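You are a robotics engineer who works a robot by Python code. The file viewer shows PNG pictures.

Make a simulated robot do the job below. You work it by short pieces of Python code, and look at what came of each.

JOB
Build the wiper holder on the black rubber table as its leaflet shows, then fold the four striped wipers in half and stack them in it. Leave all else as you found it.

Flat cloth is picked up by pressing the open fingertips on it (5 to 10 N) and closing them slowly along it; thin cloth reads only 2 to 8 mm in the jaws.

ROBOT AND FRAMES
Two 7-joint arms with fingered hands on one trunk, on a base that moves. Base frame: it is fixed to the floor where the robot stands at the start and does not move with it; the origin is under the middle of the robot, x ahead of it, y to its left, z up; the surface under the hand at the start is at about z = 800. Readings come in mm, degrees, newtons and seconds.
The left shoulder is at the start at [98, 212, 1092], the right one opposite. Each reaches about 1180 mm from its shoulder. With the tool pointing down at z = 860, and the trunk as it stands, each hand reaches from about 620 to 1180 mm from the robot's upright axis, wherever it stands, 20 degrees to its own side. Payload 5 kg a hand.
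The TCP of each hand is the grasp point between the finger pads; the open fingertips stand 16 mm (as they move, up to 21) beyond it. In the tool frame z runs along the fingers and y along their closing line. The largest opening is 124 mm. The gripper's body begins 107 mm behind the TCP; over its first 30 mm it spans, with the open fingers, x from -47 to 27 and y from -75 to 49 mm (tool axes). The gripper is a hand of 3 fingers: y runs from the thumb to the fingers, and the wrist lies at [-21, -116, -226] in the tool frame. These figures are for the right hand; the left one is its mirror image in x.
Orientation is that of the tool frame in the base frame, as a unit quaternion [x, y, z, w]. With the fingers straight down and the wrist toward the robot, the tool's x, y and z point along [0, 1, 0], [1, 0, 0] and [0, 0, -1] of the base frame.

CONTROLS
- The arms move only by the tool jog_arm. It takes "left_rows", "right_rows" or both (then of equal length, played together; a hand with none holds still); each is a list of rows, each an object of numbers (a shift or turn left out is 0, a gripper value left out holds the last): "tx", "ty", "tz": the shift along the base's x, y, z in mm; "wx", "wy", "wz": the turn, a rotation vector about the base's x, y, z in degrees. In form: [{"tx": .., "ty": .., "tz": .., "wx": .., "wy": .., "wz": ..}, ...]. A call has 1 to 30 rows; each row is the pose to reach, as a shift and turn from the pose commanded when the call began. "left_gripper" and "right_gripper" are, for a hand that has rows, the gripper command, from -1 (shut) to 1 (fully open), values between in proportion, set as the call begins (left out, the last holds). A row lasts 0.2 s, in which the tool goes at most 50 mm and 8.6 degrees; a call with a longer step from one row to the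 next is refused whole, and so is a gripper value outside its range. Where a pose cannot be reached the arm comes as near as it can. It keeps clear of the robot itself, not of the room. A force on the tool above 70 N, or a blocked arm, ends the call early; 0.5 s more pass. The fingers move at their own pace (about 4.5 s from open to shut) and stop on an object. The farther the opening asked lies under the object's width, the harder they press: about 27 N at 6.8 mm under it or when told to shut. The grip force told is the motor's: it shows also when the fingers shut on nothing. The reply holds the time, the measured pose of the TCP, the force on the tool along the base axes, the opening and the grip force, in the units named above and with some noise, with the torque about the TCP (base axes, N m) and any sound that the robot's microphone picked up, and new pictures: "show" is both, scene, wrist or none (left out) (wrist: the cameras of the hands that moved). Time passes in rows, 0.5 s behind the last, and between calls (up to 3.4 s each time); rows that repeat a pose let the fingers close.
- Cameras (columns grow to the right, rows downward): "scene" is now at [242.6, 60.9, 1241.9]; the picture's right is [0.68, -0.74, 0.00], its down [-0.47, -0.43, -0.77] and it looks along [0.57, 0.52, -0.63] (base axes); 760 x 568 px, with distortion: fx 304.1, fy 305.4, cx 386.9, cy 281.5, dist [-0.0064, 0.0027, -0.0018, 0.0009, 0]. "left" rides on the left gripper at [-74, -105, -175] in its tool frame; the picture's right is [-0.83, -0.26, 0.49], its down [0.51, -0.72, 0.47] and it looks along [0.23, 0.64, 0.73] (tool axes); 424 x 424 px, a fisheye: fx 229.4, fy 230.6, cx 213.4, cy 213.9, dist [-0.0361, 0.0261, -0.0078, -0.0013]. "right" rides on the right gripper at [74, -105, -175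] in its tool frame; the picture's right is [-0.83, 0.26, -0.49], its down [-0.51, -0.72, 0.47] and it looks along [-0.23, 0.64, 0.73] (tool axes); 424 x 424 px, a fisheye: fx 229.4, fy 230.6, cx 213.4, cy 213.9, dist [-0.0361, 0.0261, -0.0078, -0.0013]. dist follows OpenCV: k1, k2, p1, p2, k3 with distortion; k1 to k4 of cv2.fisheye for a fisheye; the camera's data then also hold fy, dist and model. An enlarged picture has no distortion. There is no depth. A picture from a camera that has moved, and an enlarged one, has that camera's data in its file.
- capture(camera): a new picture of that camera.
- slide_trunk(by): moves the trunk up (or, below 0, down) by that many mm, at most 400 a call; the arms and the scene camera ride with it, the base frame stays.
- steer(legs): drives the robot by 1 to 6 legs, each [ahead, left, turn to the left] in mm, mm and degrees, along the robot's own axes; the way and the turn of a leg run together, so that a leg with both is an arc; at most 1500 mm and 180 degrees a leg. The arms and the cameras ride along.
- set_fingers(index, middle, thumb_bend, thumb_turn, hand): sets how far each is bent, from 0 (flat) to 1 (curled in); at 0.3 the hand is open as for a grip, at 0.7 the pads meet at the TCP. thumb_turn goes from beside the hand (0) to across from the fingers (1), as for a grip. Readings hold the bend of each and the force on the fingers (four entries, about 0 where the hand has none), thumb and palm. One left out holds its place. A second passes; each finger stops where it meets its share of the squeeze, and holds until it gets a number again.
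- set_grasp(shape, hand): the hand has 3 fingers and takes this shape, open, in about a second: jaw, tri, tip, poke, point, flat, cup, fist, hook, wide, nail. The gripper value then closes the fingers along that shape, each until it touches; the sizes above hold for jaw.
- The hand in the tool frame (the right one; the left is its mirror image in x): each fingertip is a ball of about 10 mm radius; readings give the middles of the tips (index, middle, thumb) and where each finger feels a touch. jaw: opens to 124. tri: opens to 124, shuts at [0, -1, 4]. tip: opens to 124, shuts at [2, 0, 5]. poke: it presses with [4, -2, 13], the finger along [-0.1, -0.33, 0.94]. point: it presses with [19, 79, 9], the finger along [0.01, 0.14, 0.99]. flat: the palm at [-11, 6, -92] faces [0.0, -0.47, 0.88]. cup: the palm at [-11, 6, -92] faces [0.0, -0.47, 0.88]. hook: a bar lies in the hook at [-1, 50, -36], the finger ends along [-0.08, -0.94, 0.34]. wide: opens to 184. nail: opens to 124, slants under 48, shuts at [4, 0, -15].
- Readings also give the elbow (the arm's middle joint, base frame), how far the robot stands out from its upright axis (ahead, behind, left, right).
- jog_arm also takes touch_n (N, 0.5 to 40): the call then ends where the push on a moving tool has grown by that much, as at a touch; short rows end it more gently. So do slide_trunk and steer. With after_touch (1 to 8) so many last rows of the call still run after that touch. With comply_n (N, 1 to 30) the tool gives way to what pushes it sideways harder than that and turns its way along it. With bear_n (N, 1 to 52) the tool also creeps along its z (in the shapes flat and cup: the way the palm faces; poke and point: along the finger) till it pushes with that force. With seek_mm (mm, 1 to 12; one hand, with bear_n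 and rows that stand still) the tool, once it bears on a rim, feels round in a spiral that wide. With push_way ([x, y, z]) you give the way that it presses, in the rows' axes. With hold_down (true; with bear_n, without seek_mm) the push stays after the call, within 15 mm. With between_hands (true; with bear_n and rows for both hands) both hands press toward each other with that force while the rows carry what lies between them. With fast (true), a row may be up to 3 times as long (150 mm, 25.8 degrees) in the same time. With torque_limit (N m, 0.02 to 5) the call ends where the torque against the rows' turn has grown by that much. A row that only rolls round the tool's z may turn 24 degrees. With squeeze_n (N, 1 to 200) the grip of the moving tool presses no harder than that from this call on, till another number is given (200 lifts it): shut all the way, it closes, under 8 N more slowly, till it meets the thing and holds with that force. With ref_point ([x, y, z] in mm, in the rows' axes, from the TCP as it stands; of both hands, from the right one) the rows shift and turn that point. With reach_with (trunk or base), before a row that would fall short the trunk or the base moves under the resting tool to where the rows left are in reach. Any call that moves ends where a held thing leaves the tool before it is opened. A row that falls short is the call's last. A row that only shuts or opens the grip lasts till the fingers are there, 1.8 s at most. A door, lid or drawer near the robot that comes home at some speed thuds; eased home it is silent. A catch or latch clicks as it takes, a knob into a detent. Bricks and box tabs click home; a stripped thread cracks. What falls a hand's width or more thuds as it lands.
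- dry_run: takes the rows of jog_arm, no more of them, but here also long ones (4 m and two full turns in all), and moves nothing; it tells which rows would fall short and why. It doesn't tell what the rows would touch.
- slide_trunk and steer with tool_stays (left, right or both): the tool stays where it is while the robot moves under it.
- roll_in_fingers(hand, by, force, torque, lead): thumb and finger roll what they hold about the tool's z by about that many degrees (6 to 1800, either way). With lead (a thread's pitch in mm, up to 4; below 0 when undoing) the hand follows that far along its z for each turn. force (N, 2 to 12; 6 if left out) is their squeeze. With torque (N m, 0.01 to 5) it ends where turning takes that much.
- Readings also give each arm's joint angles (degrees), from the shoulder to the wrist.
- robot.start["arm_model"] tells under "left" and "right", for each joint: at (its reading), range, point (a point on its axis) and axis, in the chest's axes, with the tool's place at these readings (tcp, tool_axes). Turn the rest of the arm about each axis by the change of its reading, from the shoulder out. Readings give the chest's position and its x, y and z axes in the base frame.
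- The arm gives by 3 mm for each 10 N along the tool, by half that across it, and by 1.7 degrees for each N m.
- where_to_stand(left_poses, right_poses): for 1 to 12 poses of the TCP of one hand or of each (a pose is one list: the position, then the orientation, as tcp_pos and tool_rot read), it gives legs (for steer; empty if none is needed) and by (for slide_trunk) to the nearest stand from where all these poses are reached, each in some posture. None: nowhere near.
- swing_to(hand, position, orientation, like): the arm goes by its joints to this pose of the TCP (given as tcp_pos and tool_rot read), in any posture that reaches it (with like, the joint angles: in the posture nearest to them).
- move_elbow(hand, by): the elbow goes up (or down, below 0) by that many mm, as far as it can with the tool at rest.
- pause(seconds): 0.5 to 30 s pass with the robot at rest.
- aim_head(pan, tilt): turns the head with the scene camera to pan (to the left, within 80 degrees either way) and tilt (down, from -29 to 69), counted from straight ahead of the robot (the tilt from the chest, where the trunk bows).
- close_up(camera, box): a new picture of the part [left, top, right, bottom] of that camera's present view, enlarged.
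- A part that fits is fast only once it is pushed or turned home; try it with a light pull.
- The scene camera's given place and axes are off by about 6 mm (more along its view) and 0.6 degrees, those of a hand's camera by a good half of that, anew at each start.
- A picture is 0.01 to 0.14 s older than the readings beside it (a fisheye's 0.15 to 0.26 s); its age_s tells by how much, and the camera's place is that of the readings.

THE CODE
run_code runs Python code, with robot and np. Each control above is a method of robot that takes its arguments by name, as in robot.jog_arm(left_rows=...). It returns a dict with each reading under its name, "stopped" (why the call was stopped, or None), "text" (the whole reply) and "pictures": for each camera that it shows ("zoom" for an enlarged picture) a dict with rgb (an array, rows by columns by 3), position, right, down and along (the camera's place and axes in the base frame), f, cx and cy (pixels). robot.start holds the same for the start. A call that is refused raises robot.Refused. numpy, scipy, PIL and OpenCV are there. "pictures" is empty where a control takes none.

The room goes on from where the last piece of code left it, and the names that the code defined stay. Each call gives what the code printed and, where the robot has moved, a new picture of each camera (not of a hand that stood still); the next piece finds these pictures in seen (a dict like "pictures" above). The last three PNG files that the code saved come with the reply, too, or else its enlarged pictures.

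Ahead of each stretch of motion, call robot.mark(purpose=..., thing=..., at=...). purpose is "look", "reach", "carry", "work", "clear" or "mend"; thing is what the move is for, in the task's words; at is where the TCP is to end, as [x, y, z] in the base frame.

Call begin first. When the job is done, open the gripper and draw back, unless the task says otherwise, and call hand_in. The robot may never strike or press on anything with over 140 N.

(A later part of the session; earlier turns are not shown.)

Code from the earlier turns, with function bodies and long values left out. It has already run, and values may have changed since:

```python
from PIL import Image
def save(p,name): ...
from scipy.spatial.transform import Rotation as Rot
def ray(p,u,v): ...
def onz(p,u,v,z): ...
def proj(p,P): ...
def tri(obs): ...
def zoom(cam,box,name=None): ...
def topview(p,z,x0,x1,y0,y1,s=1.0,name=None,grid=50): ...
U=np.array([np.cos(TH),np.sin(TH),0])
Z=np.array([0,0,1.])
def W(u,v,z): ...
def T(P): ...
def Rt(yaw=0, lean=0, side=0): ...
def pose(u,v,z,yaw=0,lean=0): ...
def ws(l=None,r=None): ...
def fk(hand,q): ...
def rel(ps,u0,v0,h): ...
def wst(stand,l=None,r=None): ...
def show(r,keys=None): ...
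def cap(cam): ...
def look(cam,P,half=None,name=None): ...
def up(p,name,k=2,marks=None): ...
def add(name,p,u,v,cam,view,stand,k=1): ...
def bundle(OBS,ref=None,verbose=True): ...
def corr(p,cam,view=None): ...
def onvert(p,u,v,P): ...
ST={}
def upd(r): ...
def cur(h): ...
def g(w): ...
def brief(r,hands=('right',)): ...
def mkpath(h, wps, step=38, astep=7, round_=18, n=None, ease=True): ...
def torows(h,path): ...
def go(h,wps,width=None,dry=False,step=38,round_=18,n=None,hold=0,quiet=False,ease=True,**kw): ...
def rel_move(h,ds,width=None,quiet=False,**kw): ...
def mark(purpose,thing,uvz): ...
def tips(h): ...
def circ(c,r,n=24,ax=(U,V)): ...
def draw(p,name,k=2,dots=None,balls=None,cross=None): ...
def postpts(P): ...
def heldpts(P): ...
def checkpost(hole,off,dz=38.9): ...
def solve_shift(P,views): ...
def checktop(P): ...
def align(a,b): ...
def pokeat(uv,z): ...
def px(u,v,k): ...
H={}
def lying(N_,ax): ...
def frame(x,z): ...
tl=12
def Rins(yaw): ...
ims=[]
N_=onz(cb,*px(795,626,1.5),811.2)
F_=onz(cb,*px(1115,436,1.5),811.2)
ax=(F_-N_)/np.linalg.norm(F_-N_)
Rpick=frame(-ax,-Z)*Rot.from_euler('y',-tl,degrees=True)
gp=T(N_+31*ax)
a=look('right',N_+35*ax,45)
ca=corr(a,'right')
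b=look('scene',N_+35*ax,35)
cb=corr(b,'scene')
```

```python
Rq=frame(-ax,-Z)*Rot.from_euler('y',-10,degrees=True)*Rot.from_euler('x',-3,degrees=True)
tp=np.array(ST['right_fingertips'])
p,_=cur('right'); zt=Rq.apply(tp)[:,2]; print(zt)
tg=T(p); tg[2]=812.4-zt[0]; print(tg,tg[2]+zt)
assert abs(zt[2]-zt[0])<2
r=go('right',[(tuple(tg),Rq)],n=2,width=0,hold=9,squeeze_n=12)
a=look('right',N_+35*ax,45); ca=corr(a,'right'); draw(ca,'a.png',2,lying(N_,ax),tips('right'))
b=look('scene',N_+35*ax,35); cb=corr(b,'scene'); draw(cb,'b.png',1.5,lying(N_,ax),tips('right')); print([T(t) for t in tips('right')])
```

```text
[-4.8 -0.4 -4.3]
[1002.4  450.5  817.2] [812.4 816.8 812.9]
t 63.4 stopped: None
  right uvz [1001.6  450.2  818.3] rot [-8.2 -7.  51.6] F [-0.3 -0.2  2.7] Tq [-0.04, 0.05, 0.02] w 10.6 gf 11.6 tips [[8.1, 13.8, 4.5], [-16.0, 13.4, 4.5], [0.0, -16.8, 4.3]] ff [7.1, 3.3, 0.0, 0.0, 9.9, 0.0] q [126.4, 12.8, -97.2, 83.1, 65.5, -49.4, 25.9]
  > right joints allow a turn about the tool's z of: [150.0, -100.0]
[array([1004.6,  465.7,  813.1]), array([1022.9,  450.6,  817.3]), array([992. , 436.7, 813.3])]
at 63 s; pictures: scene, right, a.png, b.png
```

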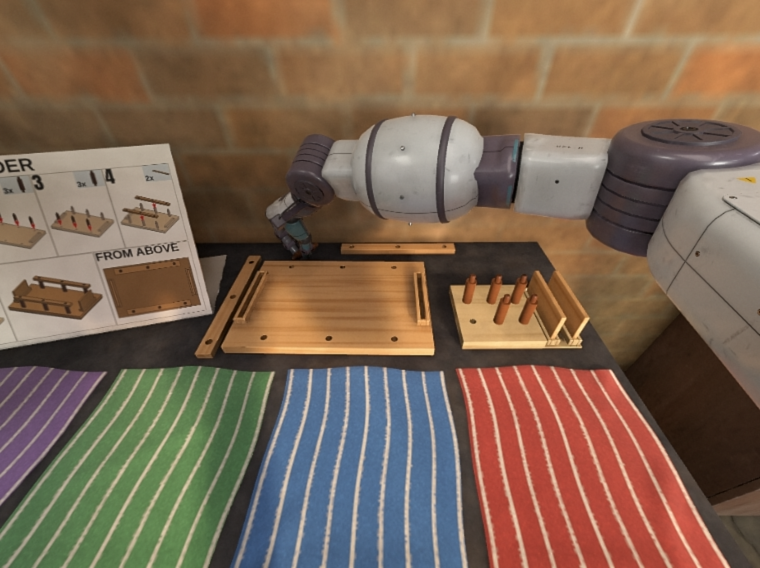

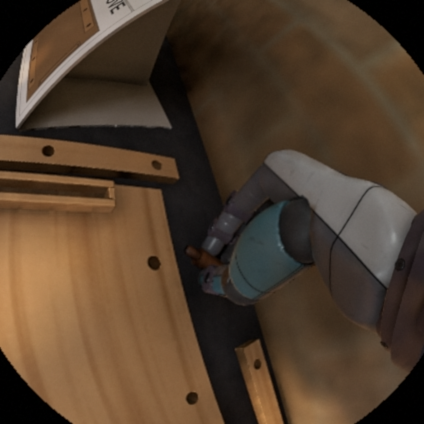

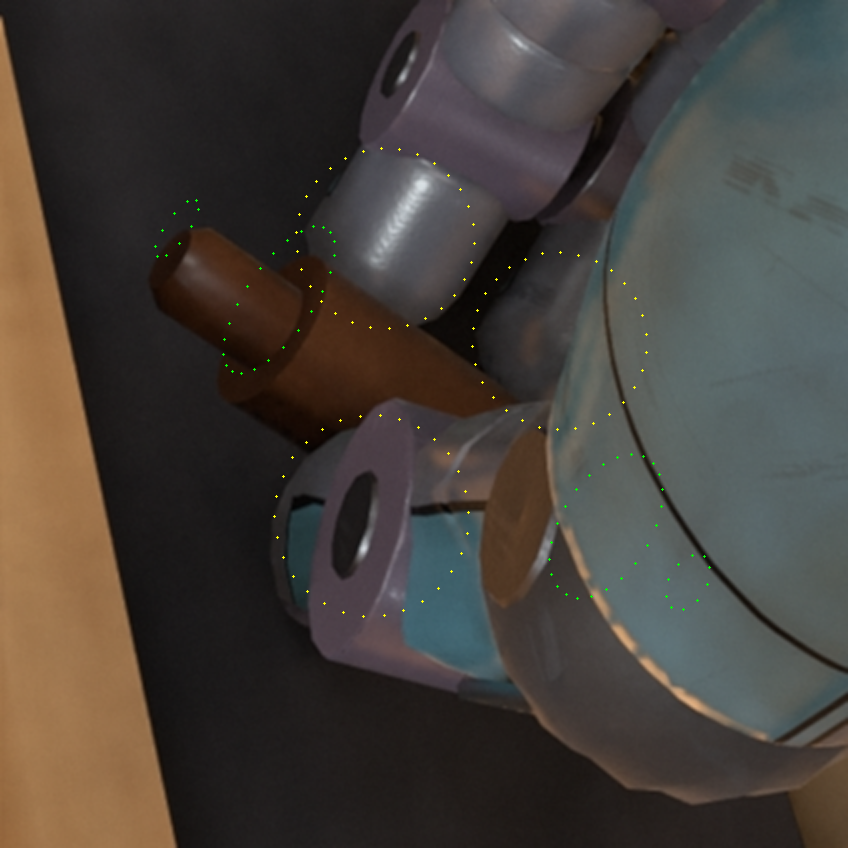

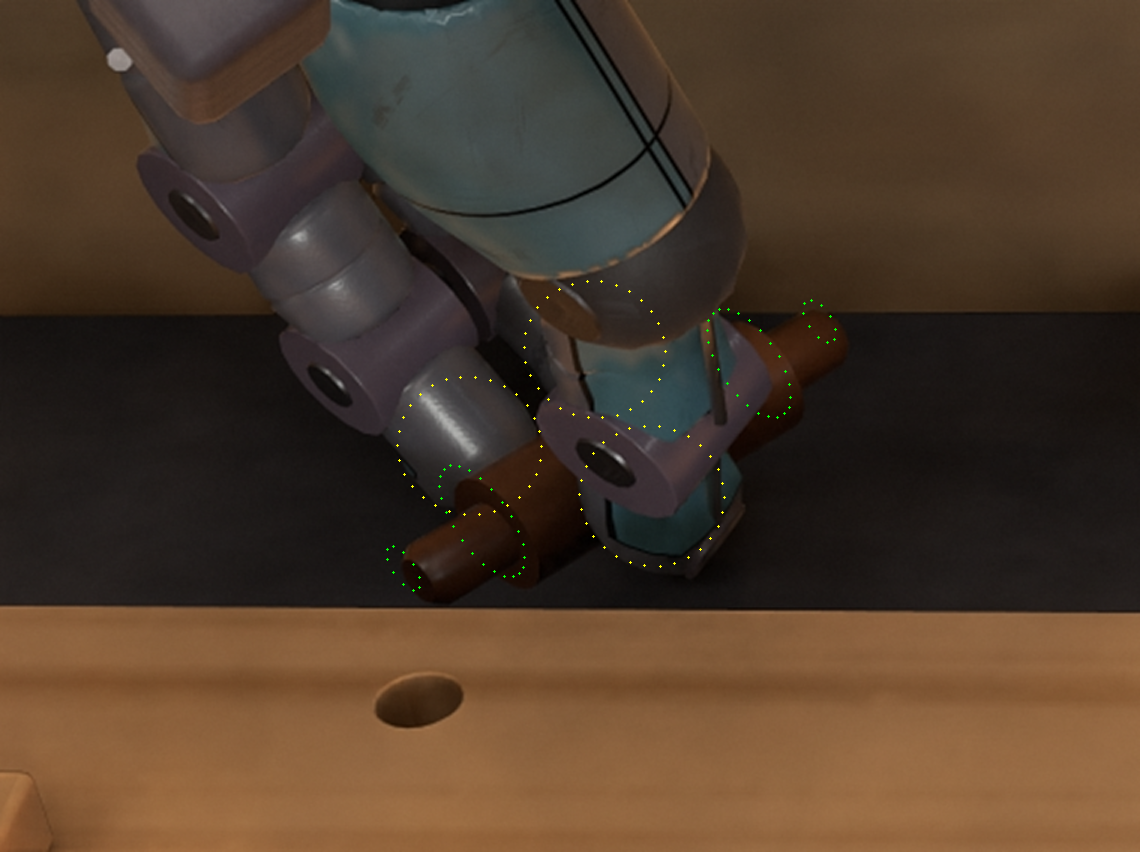

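```python
p,Rc=cur('right')
Nn=onz(cb,*px(420,578,1.5),811.4); print(T(Nn))
axT=Rc.inv().apply(ax); NT=Rc.inv().apply(Nn-p); print(NT,axT*100)   # post in the tool frame
def handpts(h,p,R):
    s=1 if h=='right' else -1
    P=np.array([[20,55,-60],[-30,55,-60],[20,52,-110],[-40,49,-120],[27,-60,-110],[-40,-60,-110],[74,-105,-175],[-21,-116,-226],[0,0,14]],float)*[s,1,1]
    return np.array([T(x) for x in p+R.apply(P)])
def upright(yaw):
    Ri=frame(Z,W(np.cos(np.radians(yaw)),np.sin(np.radians(yaw)),0))
    return align(Ri.apply(axT),-Z)*Ri
Ri=upright(40)
FT=NT+77*axT
hBL=H['BL']
tgt=T(hBL+[0,0,28]-Ri.apply(FT)); print(tgt)
wp=[((998,450,850),Rc),((975,450,900),Rc),((935,452,925),Ri),(tuple(tgt),Ri)]
path=mkpath('right',wp,30,round_=10)
for pp,RR in path[::2]:
    hp=handpts('right',pp,RR); print(T(pp),'maxu',hp[:,0].max().round(),'maxv',hp[:,1].max().round(),'minz',hp[:,2].min().round(),'wrist',hp[7],'F',T(pp+RR.apply(FT)))
go('right',wp,step=30,round_=10,dry=True);
```

```text
[975.1 466.3 811.4]
[31.5 -4.   1.2] [-98.4  -0.1  17.6]
[929.3 446.7 898. ]
[1000.4  450.1  828.5] maxu 1047.0 maxv 511.0 minz 815.0 wrist [ 907.7  362.5 1049.2] F [1034.5  418.7  821.6]
[985.5 450.  877.1] maxu 1033.0 maxv 511.0 minz 863.0 wrist [ 892.8  362.4 1097.8] F [1019.6  418.6  870.2]
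[972.5 450.1 901.6] maxu 1022.0 maxv 502.0 minz 888.0 wrist [ 872.8  347.  1112.2] F [1003.8  416.9  891. ]
[968.1 450.3 904.3] maxu 1019.0 maxv 487.0 minz 891.0 wrist [ 853.2  324.5 1093.9] F [994.4 415.6 887. ]
[963.7 450.6 907. ] maxu 1013.0 maxv 470.0 minz 894.0 wrist [ 830.7  308.9 1072. ] F [984.8 416.3 883. ]
[959.4 450.8 909.8] maxu 1005.0 maxv 457.0 minz 898.0 wrist [ 806.2  301.1 1047.9] F [975.4 419.1 879.3]
[955.  451.  912.5] maxu 993.0 maxv 459.0 minz 902.0 wrist [ 780.9  301.3 1023.2] F [966.5 423.7 876.3]
[950.6 451.2 915.2] maxu 980.0 maxv 460.0 minz 906.0 wrist [756.  309.8 999.5] F [958.3 429.9 874.3]
[946.3 451.4 918. ] maxu 964.0 maxv 461.0 minz 911.0 wrist [732.7 326.  978.3] F [951.  437.3 873.6]
[941.9 451.7 920.7] maxu 951.0 maxv 462.0 minz 913.0 wrist [712.1 348.9 960.8] F [944.8 445.7 874.3]
[937.5 451.9 923.4] maxu 947.0 maxv 461.0 minz 907.0 wrist [695.  377.3 948.4] F [939.9 454.4 876.7]
[931.4 448.6 907.7] maxu 942.0 maxv 457.0 minz 888.0 wrist [683.5 392.1 926.6] F [934.  456.  861.5]
24 every row is in reach
right fingertips at the last pose, as now bent (base frame): [[848.0, 605.0, 904.0], [844.0, 601.0, 880.0], [822.0, 623.0, 896.0]]
at 63 s; pictures: scene
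```

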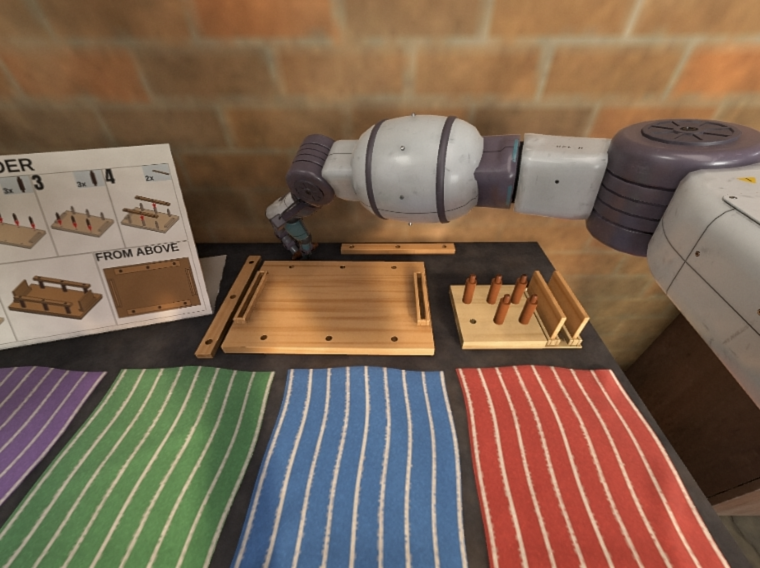

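```python
mark('mend','fallen post 1',(tgt[0],tgt[1],856))
r=go('right',wp,step=30,round_=10)
def postline(Ft,a):
    n1=np.cross(a,U);n1/=np.linalg.norm(n1);n2=np.cross(a,n1);A=(n1,n2)
    return np.r_[circ(Ft,3.5,10,A),circ(Ft+14*a,9,24,A),circ(Ft+64*a,9,24,A),circ(Ft+78*a,3.5,10,A)]
def chk2(hole):
    p,R=cur('right'); Ft=p+R.apply(FT); pl=np.r_[postline(Ft,-R.apply(axT)),circ(hole,5.7)]
    a=look('right',hole+[0,0,50],60); ca=corr(a,'right'); draw(ca,'a.png',2,pl,tips('right'))
    b=look('scene',hole+[0,0,50],45); cb=corr(b,'scene'); draw(cb,'b.png',1.5,pl,tips('right')); return ca,cb
ca,cb=chk2(hBL)
def armpts(h):
    C=np.array(ST['chest axes']).T; o=np.array(ST['chest position']); p,R,pts=fk(h,ST[h+'_joint angles']); return np.array([T(o+C@x) for x in list(pts)+[p]])
print(armpts('right'))
```

```text
t 64.6 stopped: stopped in row 4 (right hand): the held thing left the tool; the commanded pose is now the measured one
  right uvz [983.1 449.8 881. ] rot [-7.6 -7.2 51.5] F [-0.2 -0.5  0. ] Tq [0.07, -0.01, 0.02] w 0.0 gf 7.9 tips [[7.3, 8.0, 4.8], [-16.9, 6.3, 4.9], [-0.1, -8.8, 4.0]] ff [0.0, 0.0, 0.0, 0.1, 0.1, 0.0] q [130.6, 14.3, -95.2, 87.3, 68.5, -52.8, 27.2]
  > right joints allow a turn about the tool's z of: [160.0, -120.0]
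  > stopped in row 4 (right hand): the held thing left the tool; the commanded pose is now the measured one
[[ 252.9  119.  1090.9]
 [ 252.7   35.3 1090.9]
 [ 391.2   -0.6 1102.2]
 [ 723.6  -49.7 1126. ]
 [ 800.2   74.2 1119.4]
 [ 890.5  359.9 1099.5]
 [ 918.1  383.2 1058. ]
 [ 982.7  450.1  880.2]]
at 65 s; pictures: scene, right, a.png, b.png
```

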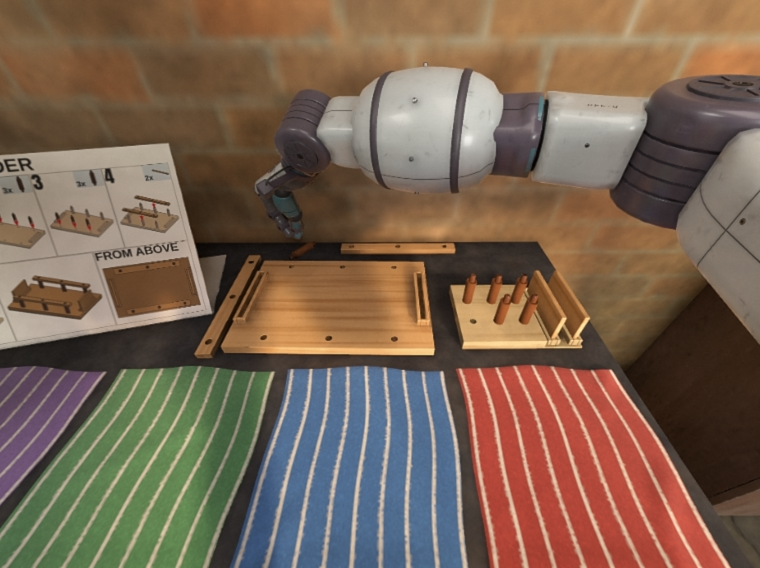

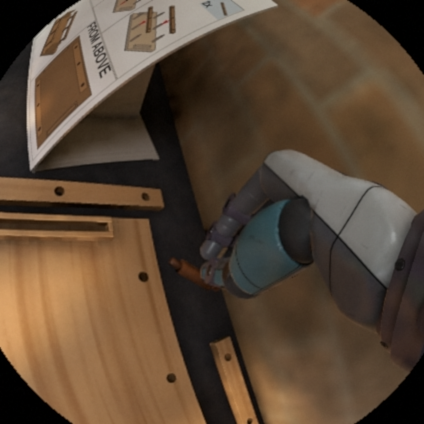

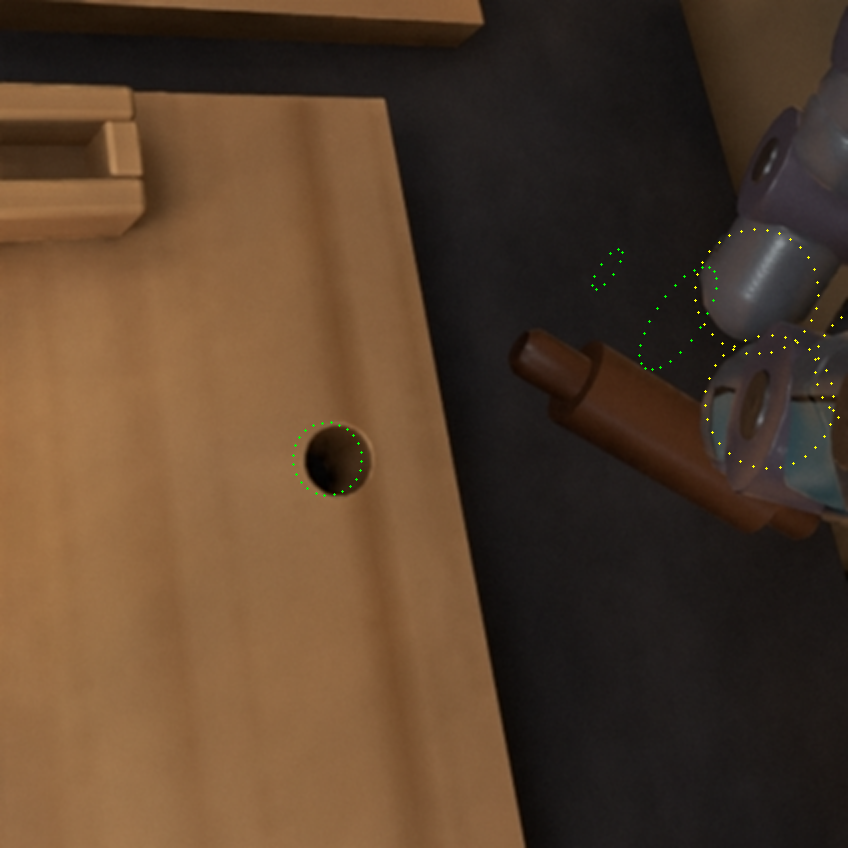

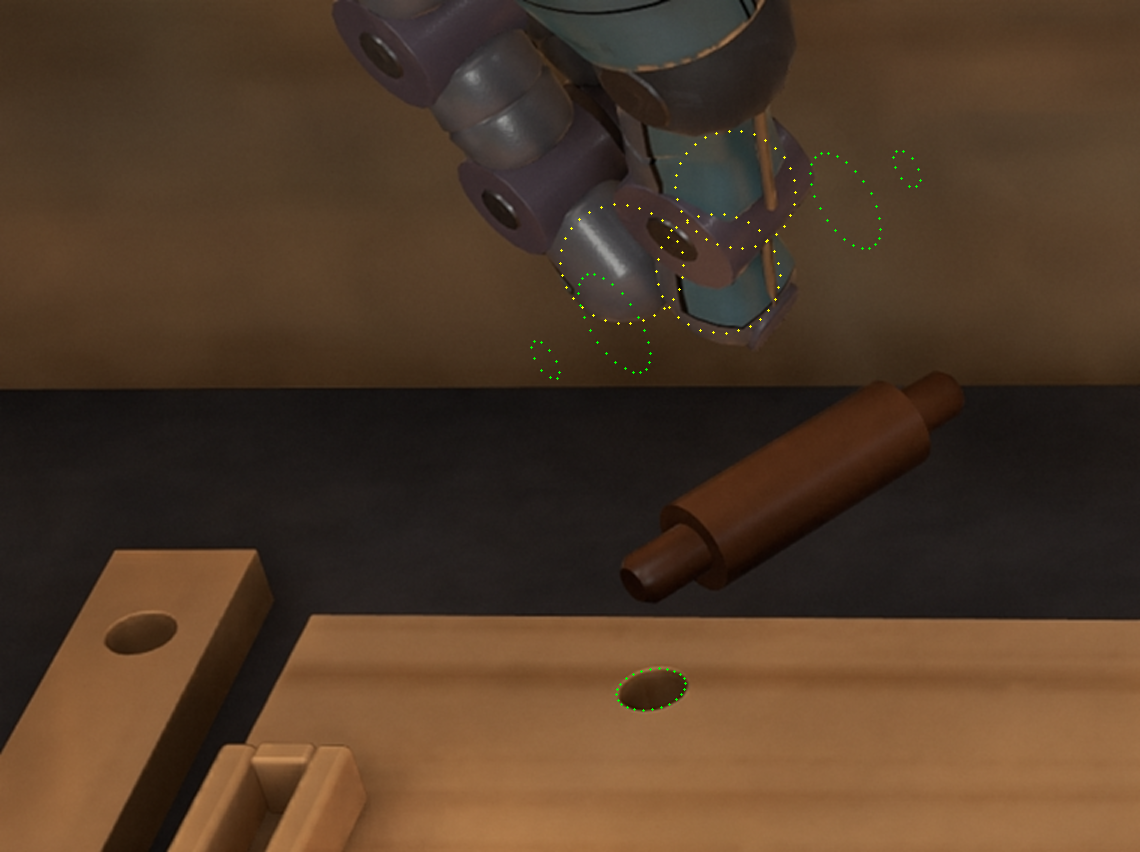

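```python
N_=onz(cb,*px(632,584,1.5),811.2); F_=onz(cb,*px(949,392,1.5),811.2); ax=(F_-N_)/np.linalg.norm(F_-N_); print(T(N_),T(F_))
mark('mend','fallen post 1',T(N_+23*ax))
Rpick=frame(-ax,-Z)*Rot.from_euler('y',-8,degrees=True)
r=go('right',[((962,458,885),Rpick)],n=2,quiet=True)
r=upd(robot.set_grasp(shape='nail',hand='right')); brief(r)
gp=T(N_+23*ax-Rpick.apply([4,0,0])); print(gp)
r=go('right',[((gp[0]-3,gp[1]+2,842),Rpick)],width=32,n=16)
a=look('right',N_+35*ax,50); ca=corr(a,'right'); draw(ca,'a.png',2,lying(N_,ax),tips('right'))
b=look('scene',N_+35*ax+[0,0,25],45); cb=corr(b,'scene'); draw(cb,'b.png',1.5,lying(N_,ax),tips('right')); print([T(t) for t in tips('right')])
```

```text
[977.9 471.  811.2] [1038.9  424.5  811.2]
t 66.5 stopped: None
  right uvz [961.4 458.  885.5] rot [-7.3 -3.9 52.8] F [-0.  -0.7 -0.1] Tq [0.11, 0.01, 0.03] w 110.9 gf 0.1 tips [[1.3, 68.6, 3.5], [-11.9, -7.1, -52.8], [-0.7, -64.6, 3.5]] ff [0.0, 0.1, 0.0, 0.0, 0.0, 0.0] q [131.0, 13.4, -94.3, 87.4, 72.5, -55.5, 25.6]
[999.4 454.6 811.8]
t 70.3 stopped: None
  right uvz [996.4 456.4 841.9] rot [-7.7 -3.6 52.9] F [ 0.  -0.4  0.5] Tq [0.02, 0.03, 0.03] w 30.7 gf 0.1 tips [[3.9, 26.5, -12.9], [-13.1, -5.1, -57.1], [3.2, -27.4, -15.5]] ff [0.0, 0.1, 0.0, 0.1, 0.0, 0.1] q [127.9, 11.6, -95.5, 81.0, 72.3, -52.7, 21.2]
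  > right joints allow a turn about the tool's z of: [140.0, -90.0]
[array([1007.8,  481. ,  854. ]), array([997.3, 449.5, 900.3]), array([975.6, 437.8, 856.9])]
at 70 s; pictures: scene, right, a.png, b.png
```

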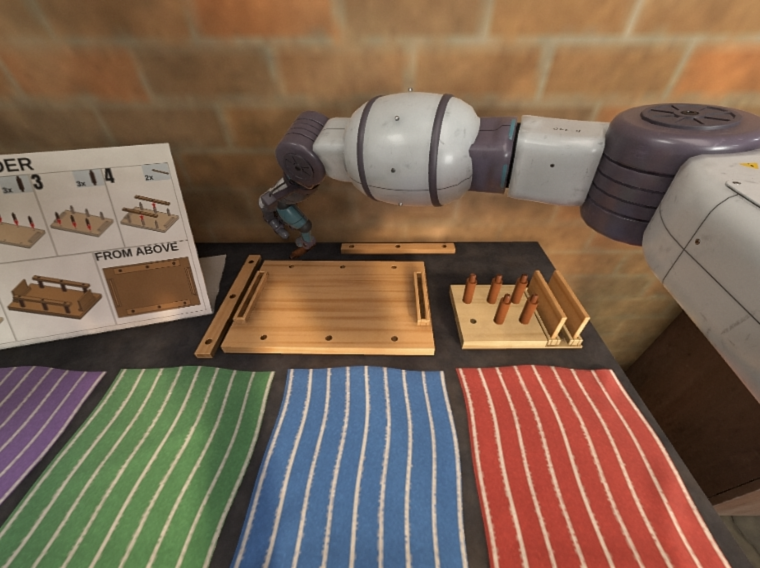

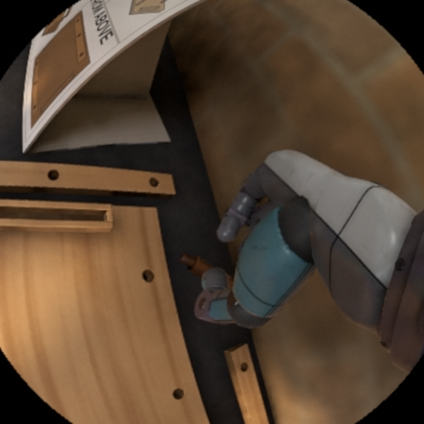

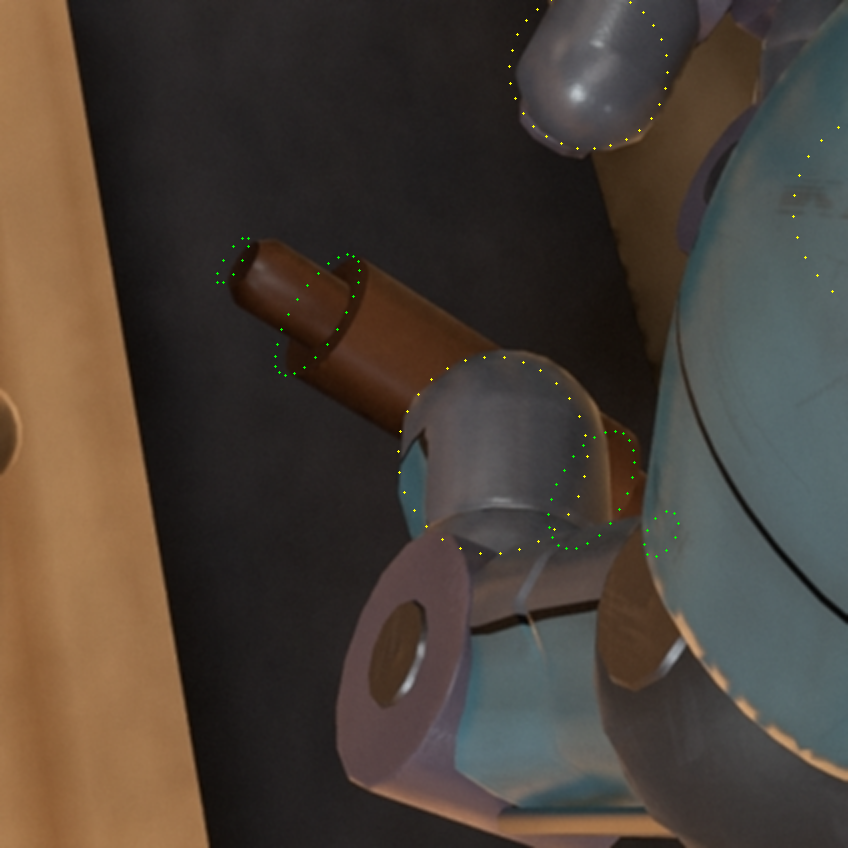

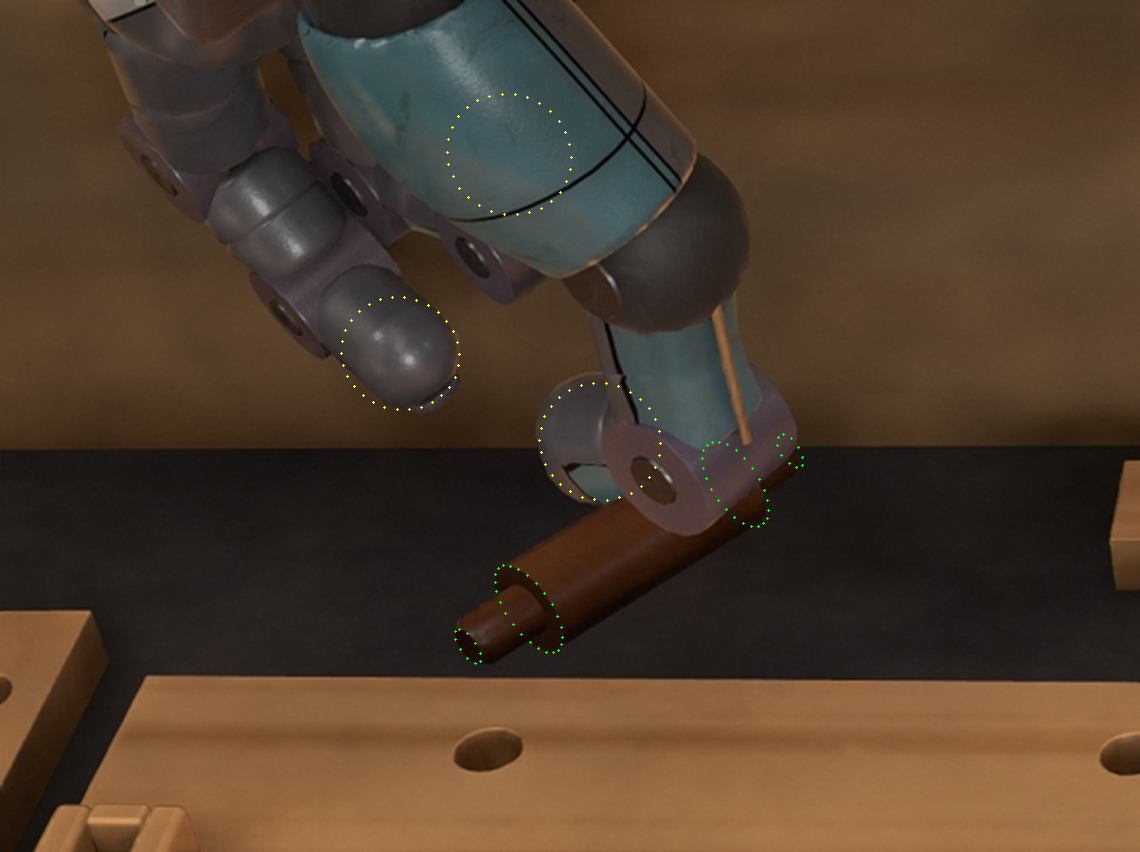

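```python
Rq=frame(-ax,-Z)*Rot.from_euler('y',-7,degrees=True)*Rot.from_euler('x',-2,degrees=True)
tp=np.array(ST['right_fingertips']); mid=(tp[0]+tp[2])/2
gp=T(N_+25*ax+[0,0,14]-Rq.apply(mid)); print(gp,Rq.apply(tp)[:,2])
r=go('right',[(tuple(gp),Rq)],width=27,n=4,quiet=True)
r=rel_move('right',[(0,0,-z) for z in (4,8,11,14,16,18)],touch_n=3)
a=look('right',N_+35*ax,50); ca=corr(a,'right'); draw(ca,'a.png',2,lying(N_,ax),tips('right'))
b=look('scene',N_+35*ax,35); cb=corr(b,'scene'); draw(cb,'b.png',1.5,lying(N_,ax),tips('right')); print([T(t) for t in tips('right')])
```

```text
[1002.5  453.4  811.6] [13.2 58.1 14. ]
t 73.7 stopped: stopped in row 6 (right hand): the force on the tool changed by as much as was asked; the commanded pose now lies on the row's line, as far along as the tool got
  right uvz [1002.8  453.8  795.9] rot [-5.5 -5.1 52.6] F [ 0.2 -0.1  1. ] Tq [0.0, 0.04, 0.02] w 27.1 gf 0.0 tips [[4.9, 24.0, -15.1], [-13.3, -3.7, -57.6], [3.2, -24.7, -16.2]] ff [0.2, 0.1, 0.0, 0.0, 0.4, 0.0] q [124.1, 12.4, -96.4, 80.6, 68.7, -47.9, 22.3]
  > right joints allow a turn about the tool's z of: [150.0, -90.0]
  > stopped in row 6 (right hand): the force on the tool changed by as much as was asked; the commanded pose now lies on the row's line, as far along as the tool got
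[array([1011.7,  476.5,  811.1]), array([1004.3,  445.4,  854.5]), array([983.4, 436.8, 810.7])]
at 74 s; pictures: scene, right, a.png, b.png
```

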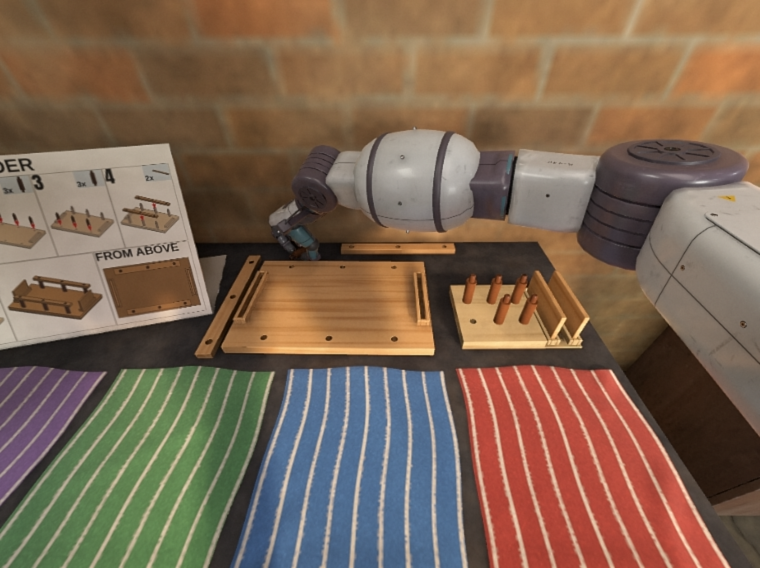

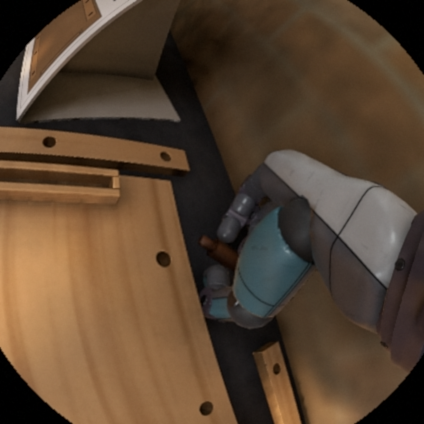

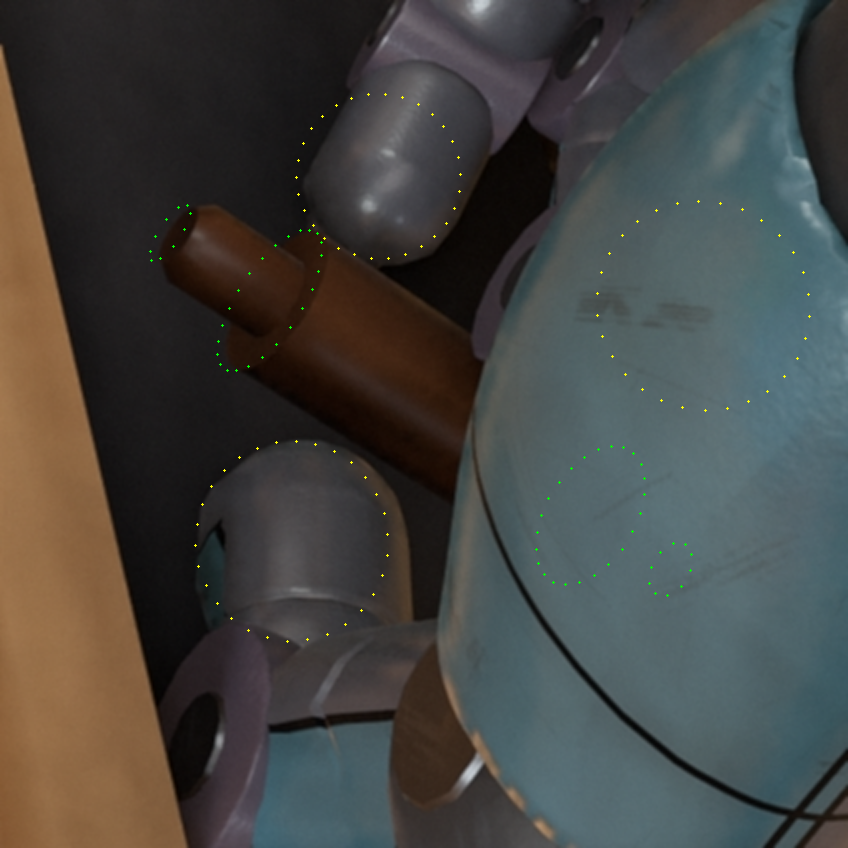

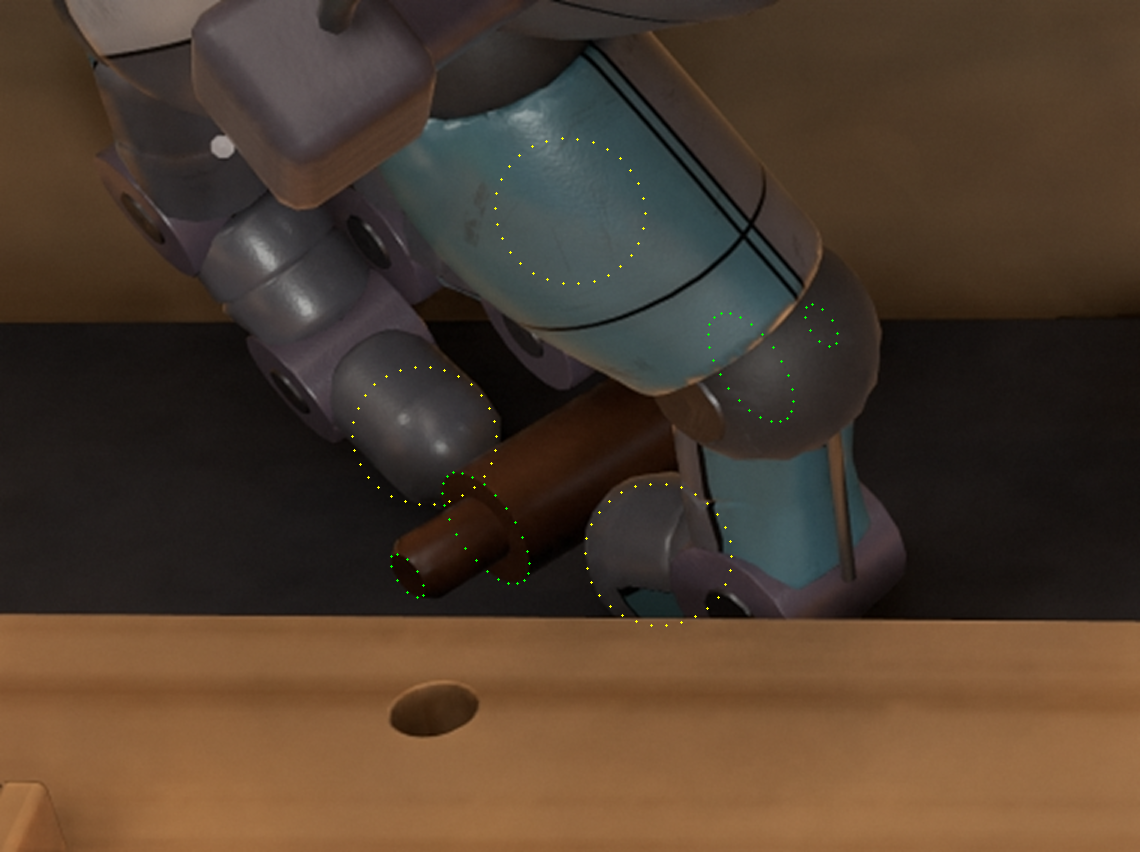

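```python
r=rel_move('right',[(0,0,0)]*12,width=0,squeeze_n=5,bear_n=3); print([T(t) for t in tips('right')])
if r['right_gripper_width']>8:
    r=rel_move('right',[(-0.2*z,0,z) for z in (4,10,18,26,34)])
a=look('right',N_+35*ax+[0,0,25],50); ca=corr(a,'right'); draw(ca,'a.png',2,None,tips('right'))
b=look('scene',N_+35*ax+[0,0,25],35); cb=corr(b,'scene'); draw(cb,'b.png',1.5,None,tips('right')); print([T(t) for t in tips('right')])
```

```text
t 77.0 stopped: None
  right uvz [1003.   453.9  795.2] rot [-5.5 -5.2 52.4] F [0.6 0.2 3.2] Tq [0.03, 0.03, 0.0] w 13.9 gf 5.1 tips [[5.1, 14.8, -14.7], [-13.5, -3.9, -68.1], [2.0, -18.2, -16.5]] ff [6.6, 0.0, 0.0, 0.0, 3.8, 0.0] q [123.9, 12.4, -96.3, 80.5, 68.6, -47.9, 22.3]
  > right joints allow a turn about the tool's z of: [150.0, -90.0]
[array([1006.2,  469.4,  809.7]), array([1003.1,  445.7,  864.2]), array([988.4, 441.4, 810.6])]
t 78.5 stopped: None
  right uvz [996.6 453.7 828.3] rot [-5.5 -5.1 52.6] F [ 0.1 -0.4  0.2] Tq [0.04, 0.04, 0.03] w 13.5 gf 4.9 tips [[5.1, 14.8, -14.7], [-13.5, -3.9, -68.1], [2.0, -18.2, -16.5]] ff [3.7, 0.0, 0.0, 0.0, 3.6, 0.0] q [125.7, 13.0, -94.7, 82.3, 69.7, -50.4, 22.5]
  > right joints allow a turn about the tool's z of: [150.0, -100.0]
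[array([999.8, 469.2, 842.8]), array([996.8, 445.5, 897.4]), array([982. , 441.2, 843.8])]
at 79 s; pictures: scene, right, a.png, b.png
```

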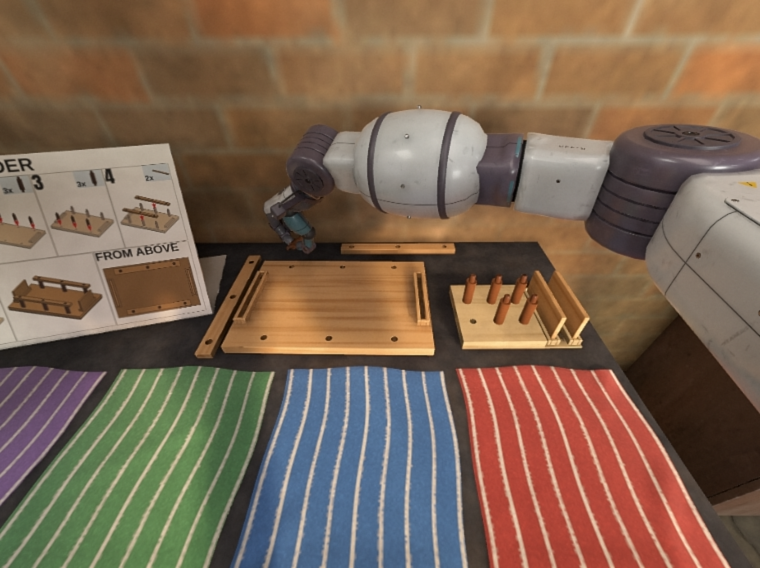

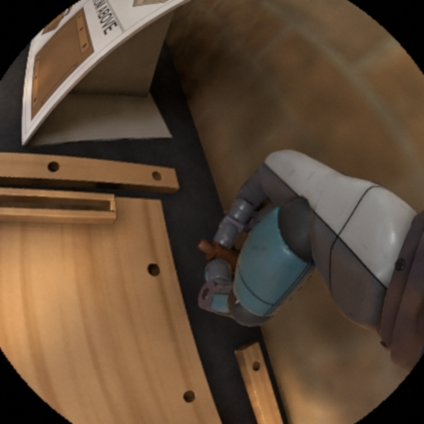

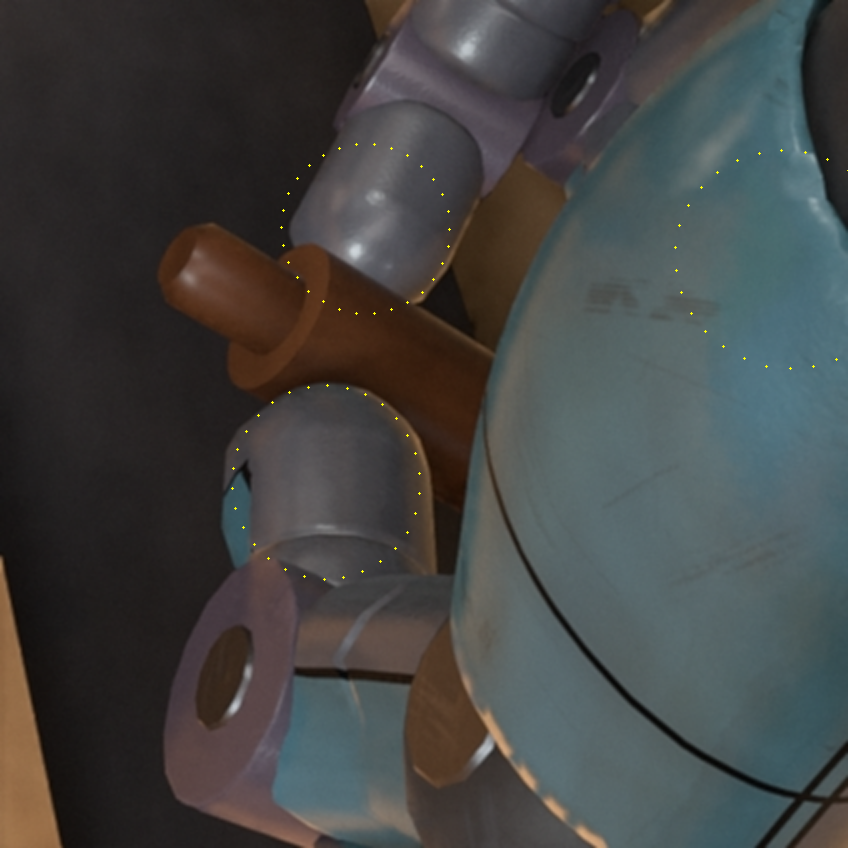

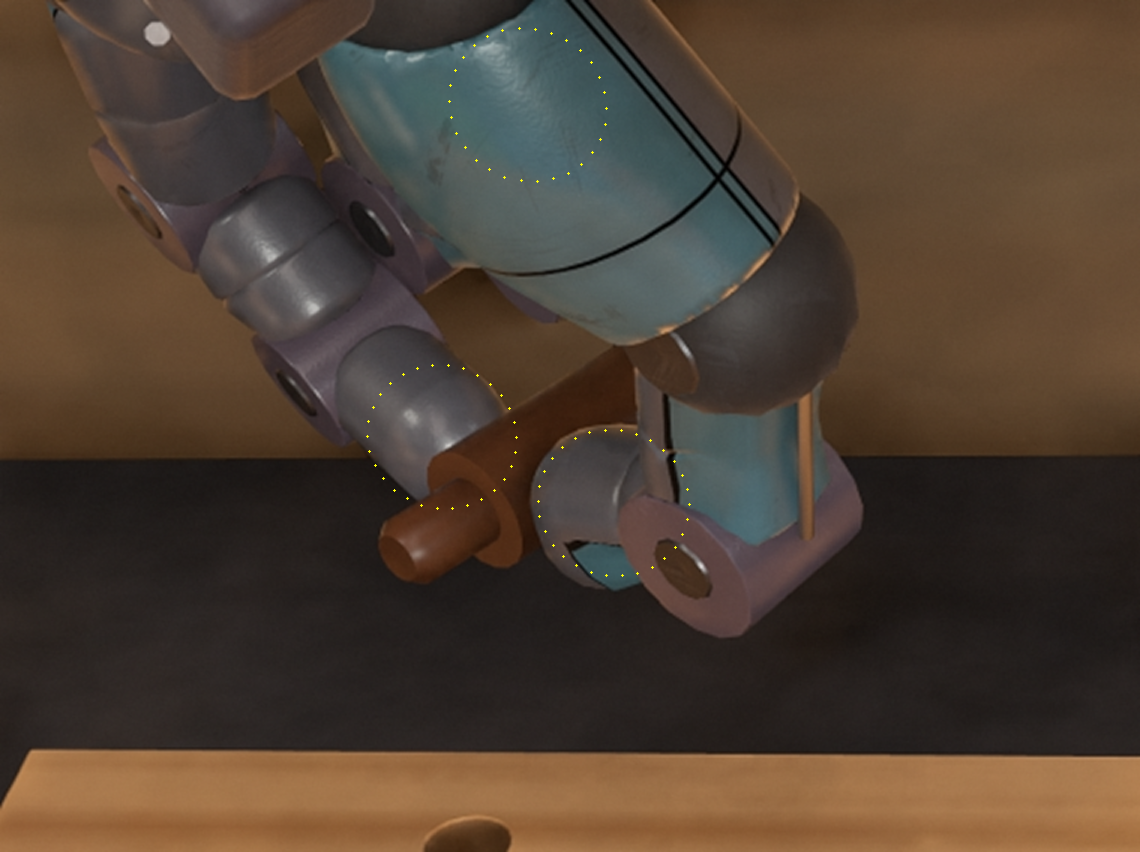

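```python
p,Rc=cur('right')
Nn,e=tri([(ca,*px(182,257,2)),(cb,*px(397,555,1.5))]); Sn,e2=tri([(ca,*px(279,317,2)),(cb,*px(475,511,1.5))]); print(T(Nn),e,T(Sn),e2)
mid=(tips('right')[0]+tips('right')[2])/2; print(T(mid))
axT=Rc.inv().apply(ax); NT=Rc.inv().apply(Nn-p); FT=NT+77*axT; print(NT,axT*100)
Ri=upright(40)
tgt=T(hBL+[0,0,25]-Ri.apply(FT)); print(tgt)
wp=[((978,452,885),Rc),((945,458,925),Ri),(tuple(tgt),Ri)]
path=mkpath('right',wp,30,round_=10)
for pp,RR in path[::3]+path[-1:]:
    hp=handpts('right',pp,RR); print(T(pp),'maxu',hp[:,0].max().round(),'minz',hp[:,2].min().round(),'wrist',hp[7],'F',T(pp+RR.apply(FT)))
x=go('right',wp,step=30,round_=10,dry=True)
if 'every row is in reach' in x['text']:
    mark('mend','fallen post 1',(tgt[0],tgt[1],862))
    r=go('right',wp,step=30,round_=10)
    ca,cb=chk2(hBL); print(armpts('right'))
```

```text
[971.9 468.2 842.4] [0.6194979914393913, 0.6194979914391882] [983.5 460.5 841.6] [0.595997916106878, 0.5959979161064504]
[990.9 455.2 843.3]
[ 26.5  -2.9 -17.5] [-99.3  -0.   12.1]
[944.7 460.9 897.4]
[993.3 453.4 838.2] maxu 1043.0 minz 824.0 wrist [ 913.2  358.7 1060.8] F [1029.9  421.2  852.3]
[976.  452.4 887.4] maxu 1028.0 minz 873.0 wrist [ 888.6  341.7 1099.7] F [1009.9  416.1  897.8]
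[970.6 453.3 894. ] maxu 1024.0 minz 881.0 wrist [ 856.9  308.8 1070.5] F [995.5 409.2 892.3]
[965.2 454.3 900.5] maxu 1013.0 minz 889.0 wrist [ 819.3  293.8 1034.4] F [979.9 408.2 885.6]
[959.8 455.3 907.1] maxu 996.0 minz 898.0 wrist [779.7 298.8 996.9] F [964.4 413.2 879.2]
[954.3 456.3 913.7] maxu 974.0 minz 907.0 wrist [742.8 323.3 963.8] F [950.2 423.8 875. ]
[948.9 457.3 920.3] maxu 958.0 minz 901.0 wrist [712.5 364.2 940.2] F [938.6 438.7 874.2]
[944.8 459.9 907.5] maxu 955.0 minz 881.0 wrist [696.4 402.9 914. ] F [932.  453.  858.9]
[944.7 460.9 897.4] maxu 955.0 minz 871.0 wrist [696.3 404.  903.8] F [931.9 454.1 848.8]
23 every row is in reach
right fingertips at the last pose, as now bent (base frame): [[847.0, 605.0, 904.0], [798.0, 575.0, 893.0], [819.0, 625.0, 902.0]]
t 83.0 stopped: stopped in row 16 (right hand): the arm was blocked (forearm on something outside); the commanded pose is now the measured one
  right uvz [960.3 453.4 915.5] rot [ 48.3 -26.6  -2.8] F [0.  0.  0.2] Tq [-0.06, 0.04, 0.0] w 13.5 gf 4.7 tips [[5.1, 14.8, -14.7], [-13.5, -3.9, -68.1], [2.0, -18.2, -16.5]] ff [3.7, 0.1, 0.1, 0.1, 3.7, 0.1] q [98.8, 22.3, -72.5, 109.6, 2.5, -60.3, 113.8]
  > right joints allow a turn about the tool's z of: [110.0, -340.0]
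  > the right forearm leant on something, up to 38 N
  > hardest press of base, trunk or arm so far: 38 N
  > stops so far: 1
  > stopped in row 16 (right hand): the arm was blocked (forearm on something outside); the commanded pose is now the measured one
[[ 252.4  119.3 1091.6]
 [ 252.1   35.6 1091.6]
 [ 370.2  -19.2 1031.1]
 [ 662.2 -115.5  893.6]
 [ 718.    17.6  914.2]
 [ 765.8  305.3  985.7]
 [ 813.8  328.9  973. ]
 [ 960.7  453.   915.7]]
at 83 s; hardest press of base, trunk or arm so far: 38 N; pictures: scene, right, a.png, b.png
```

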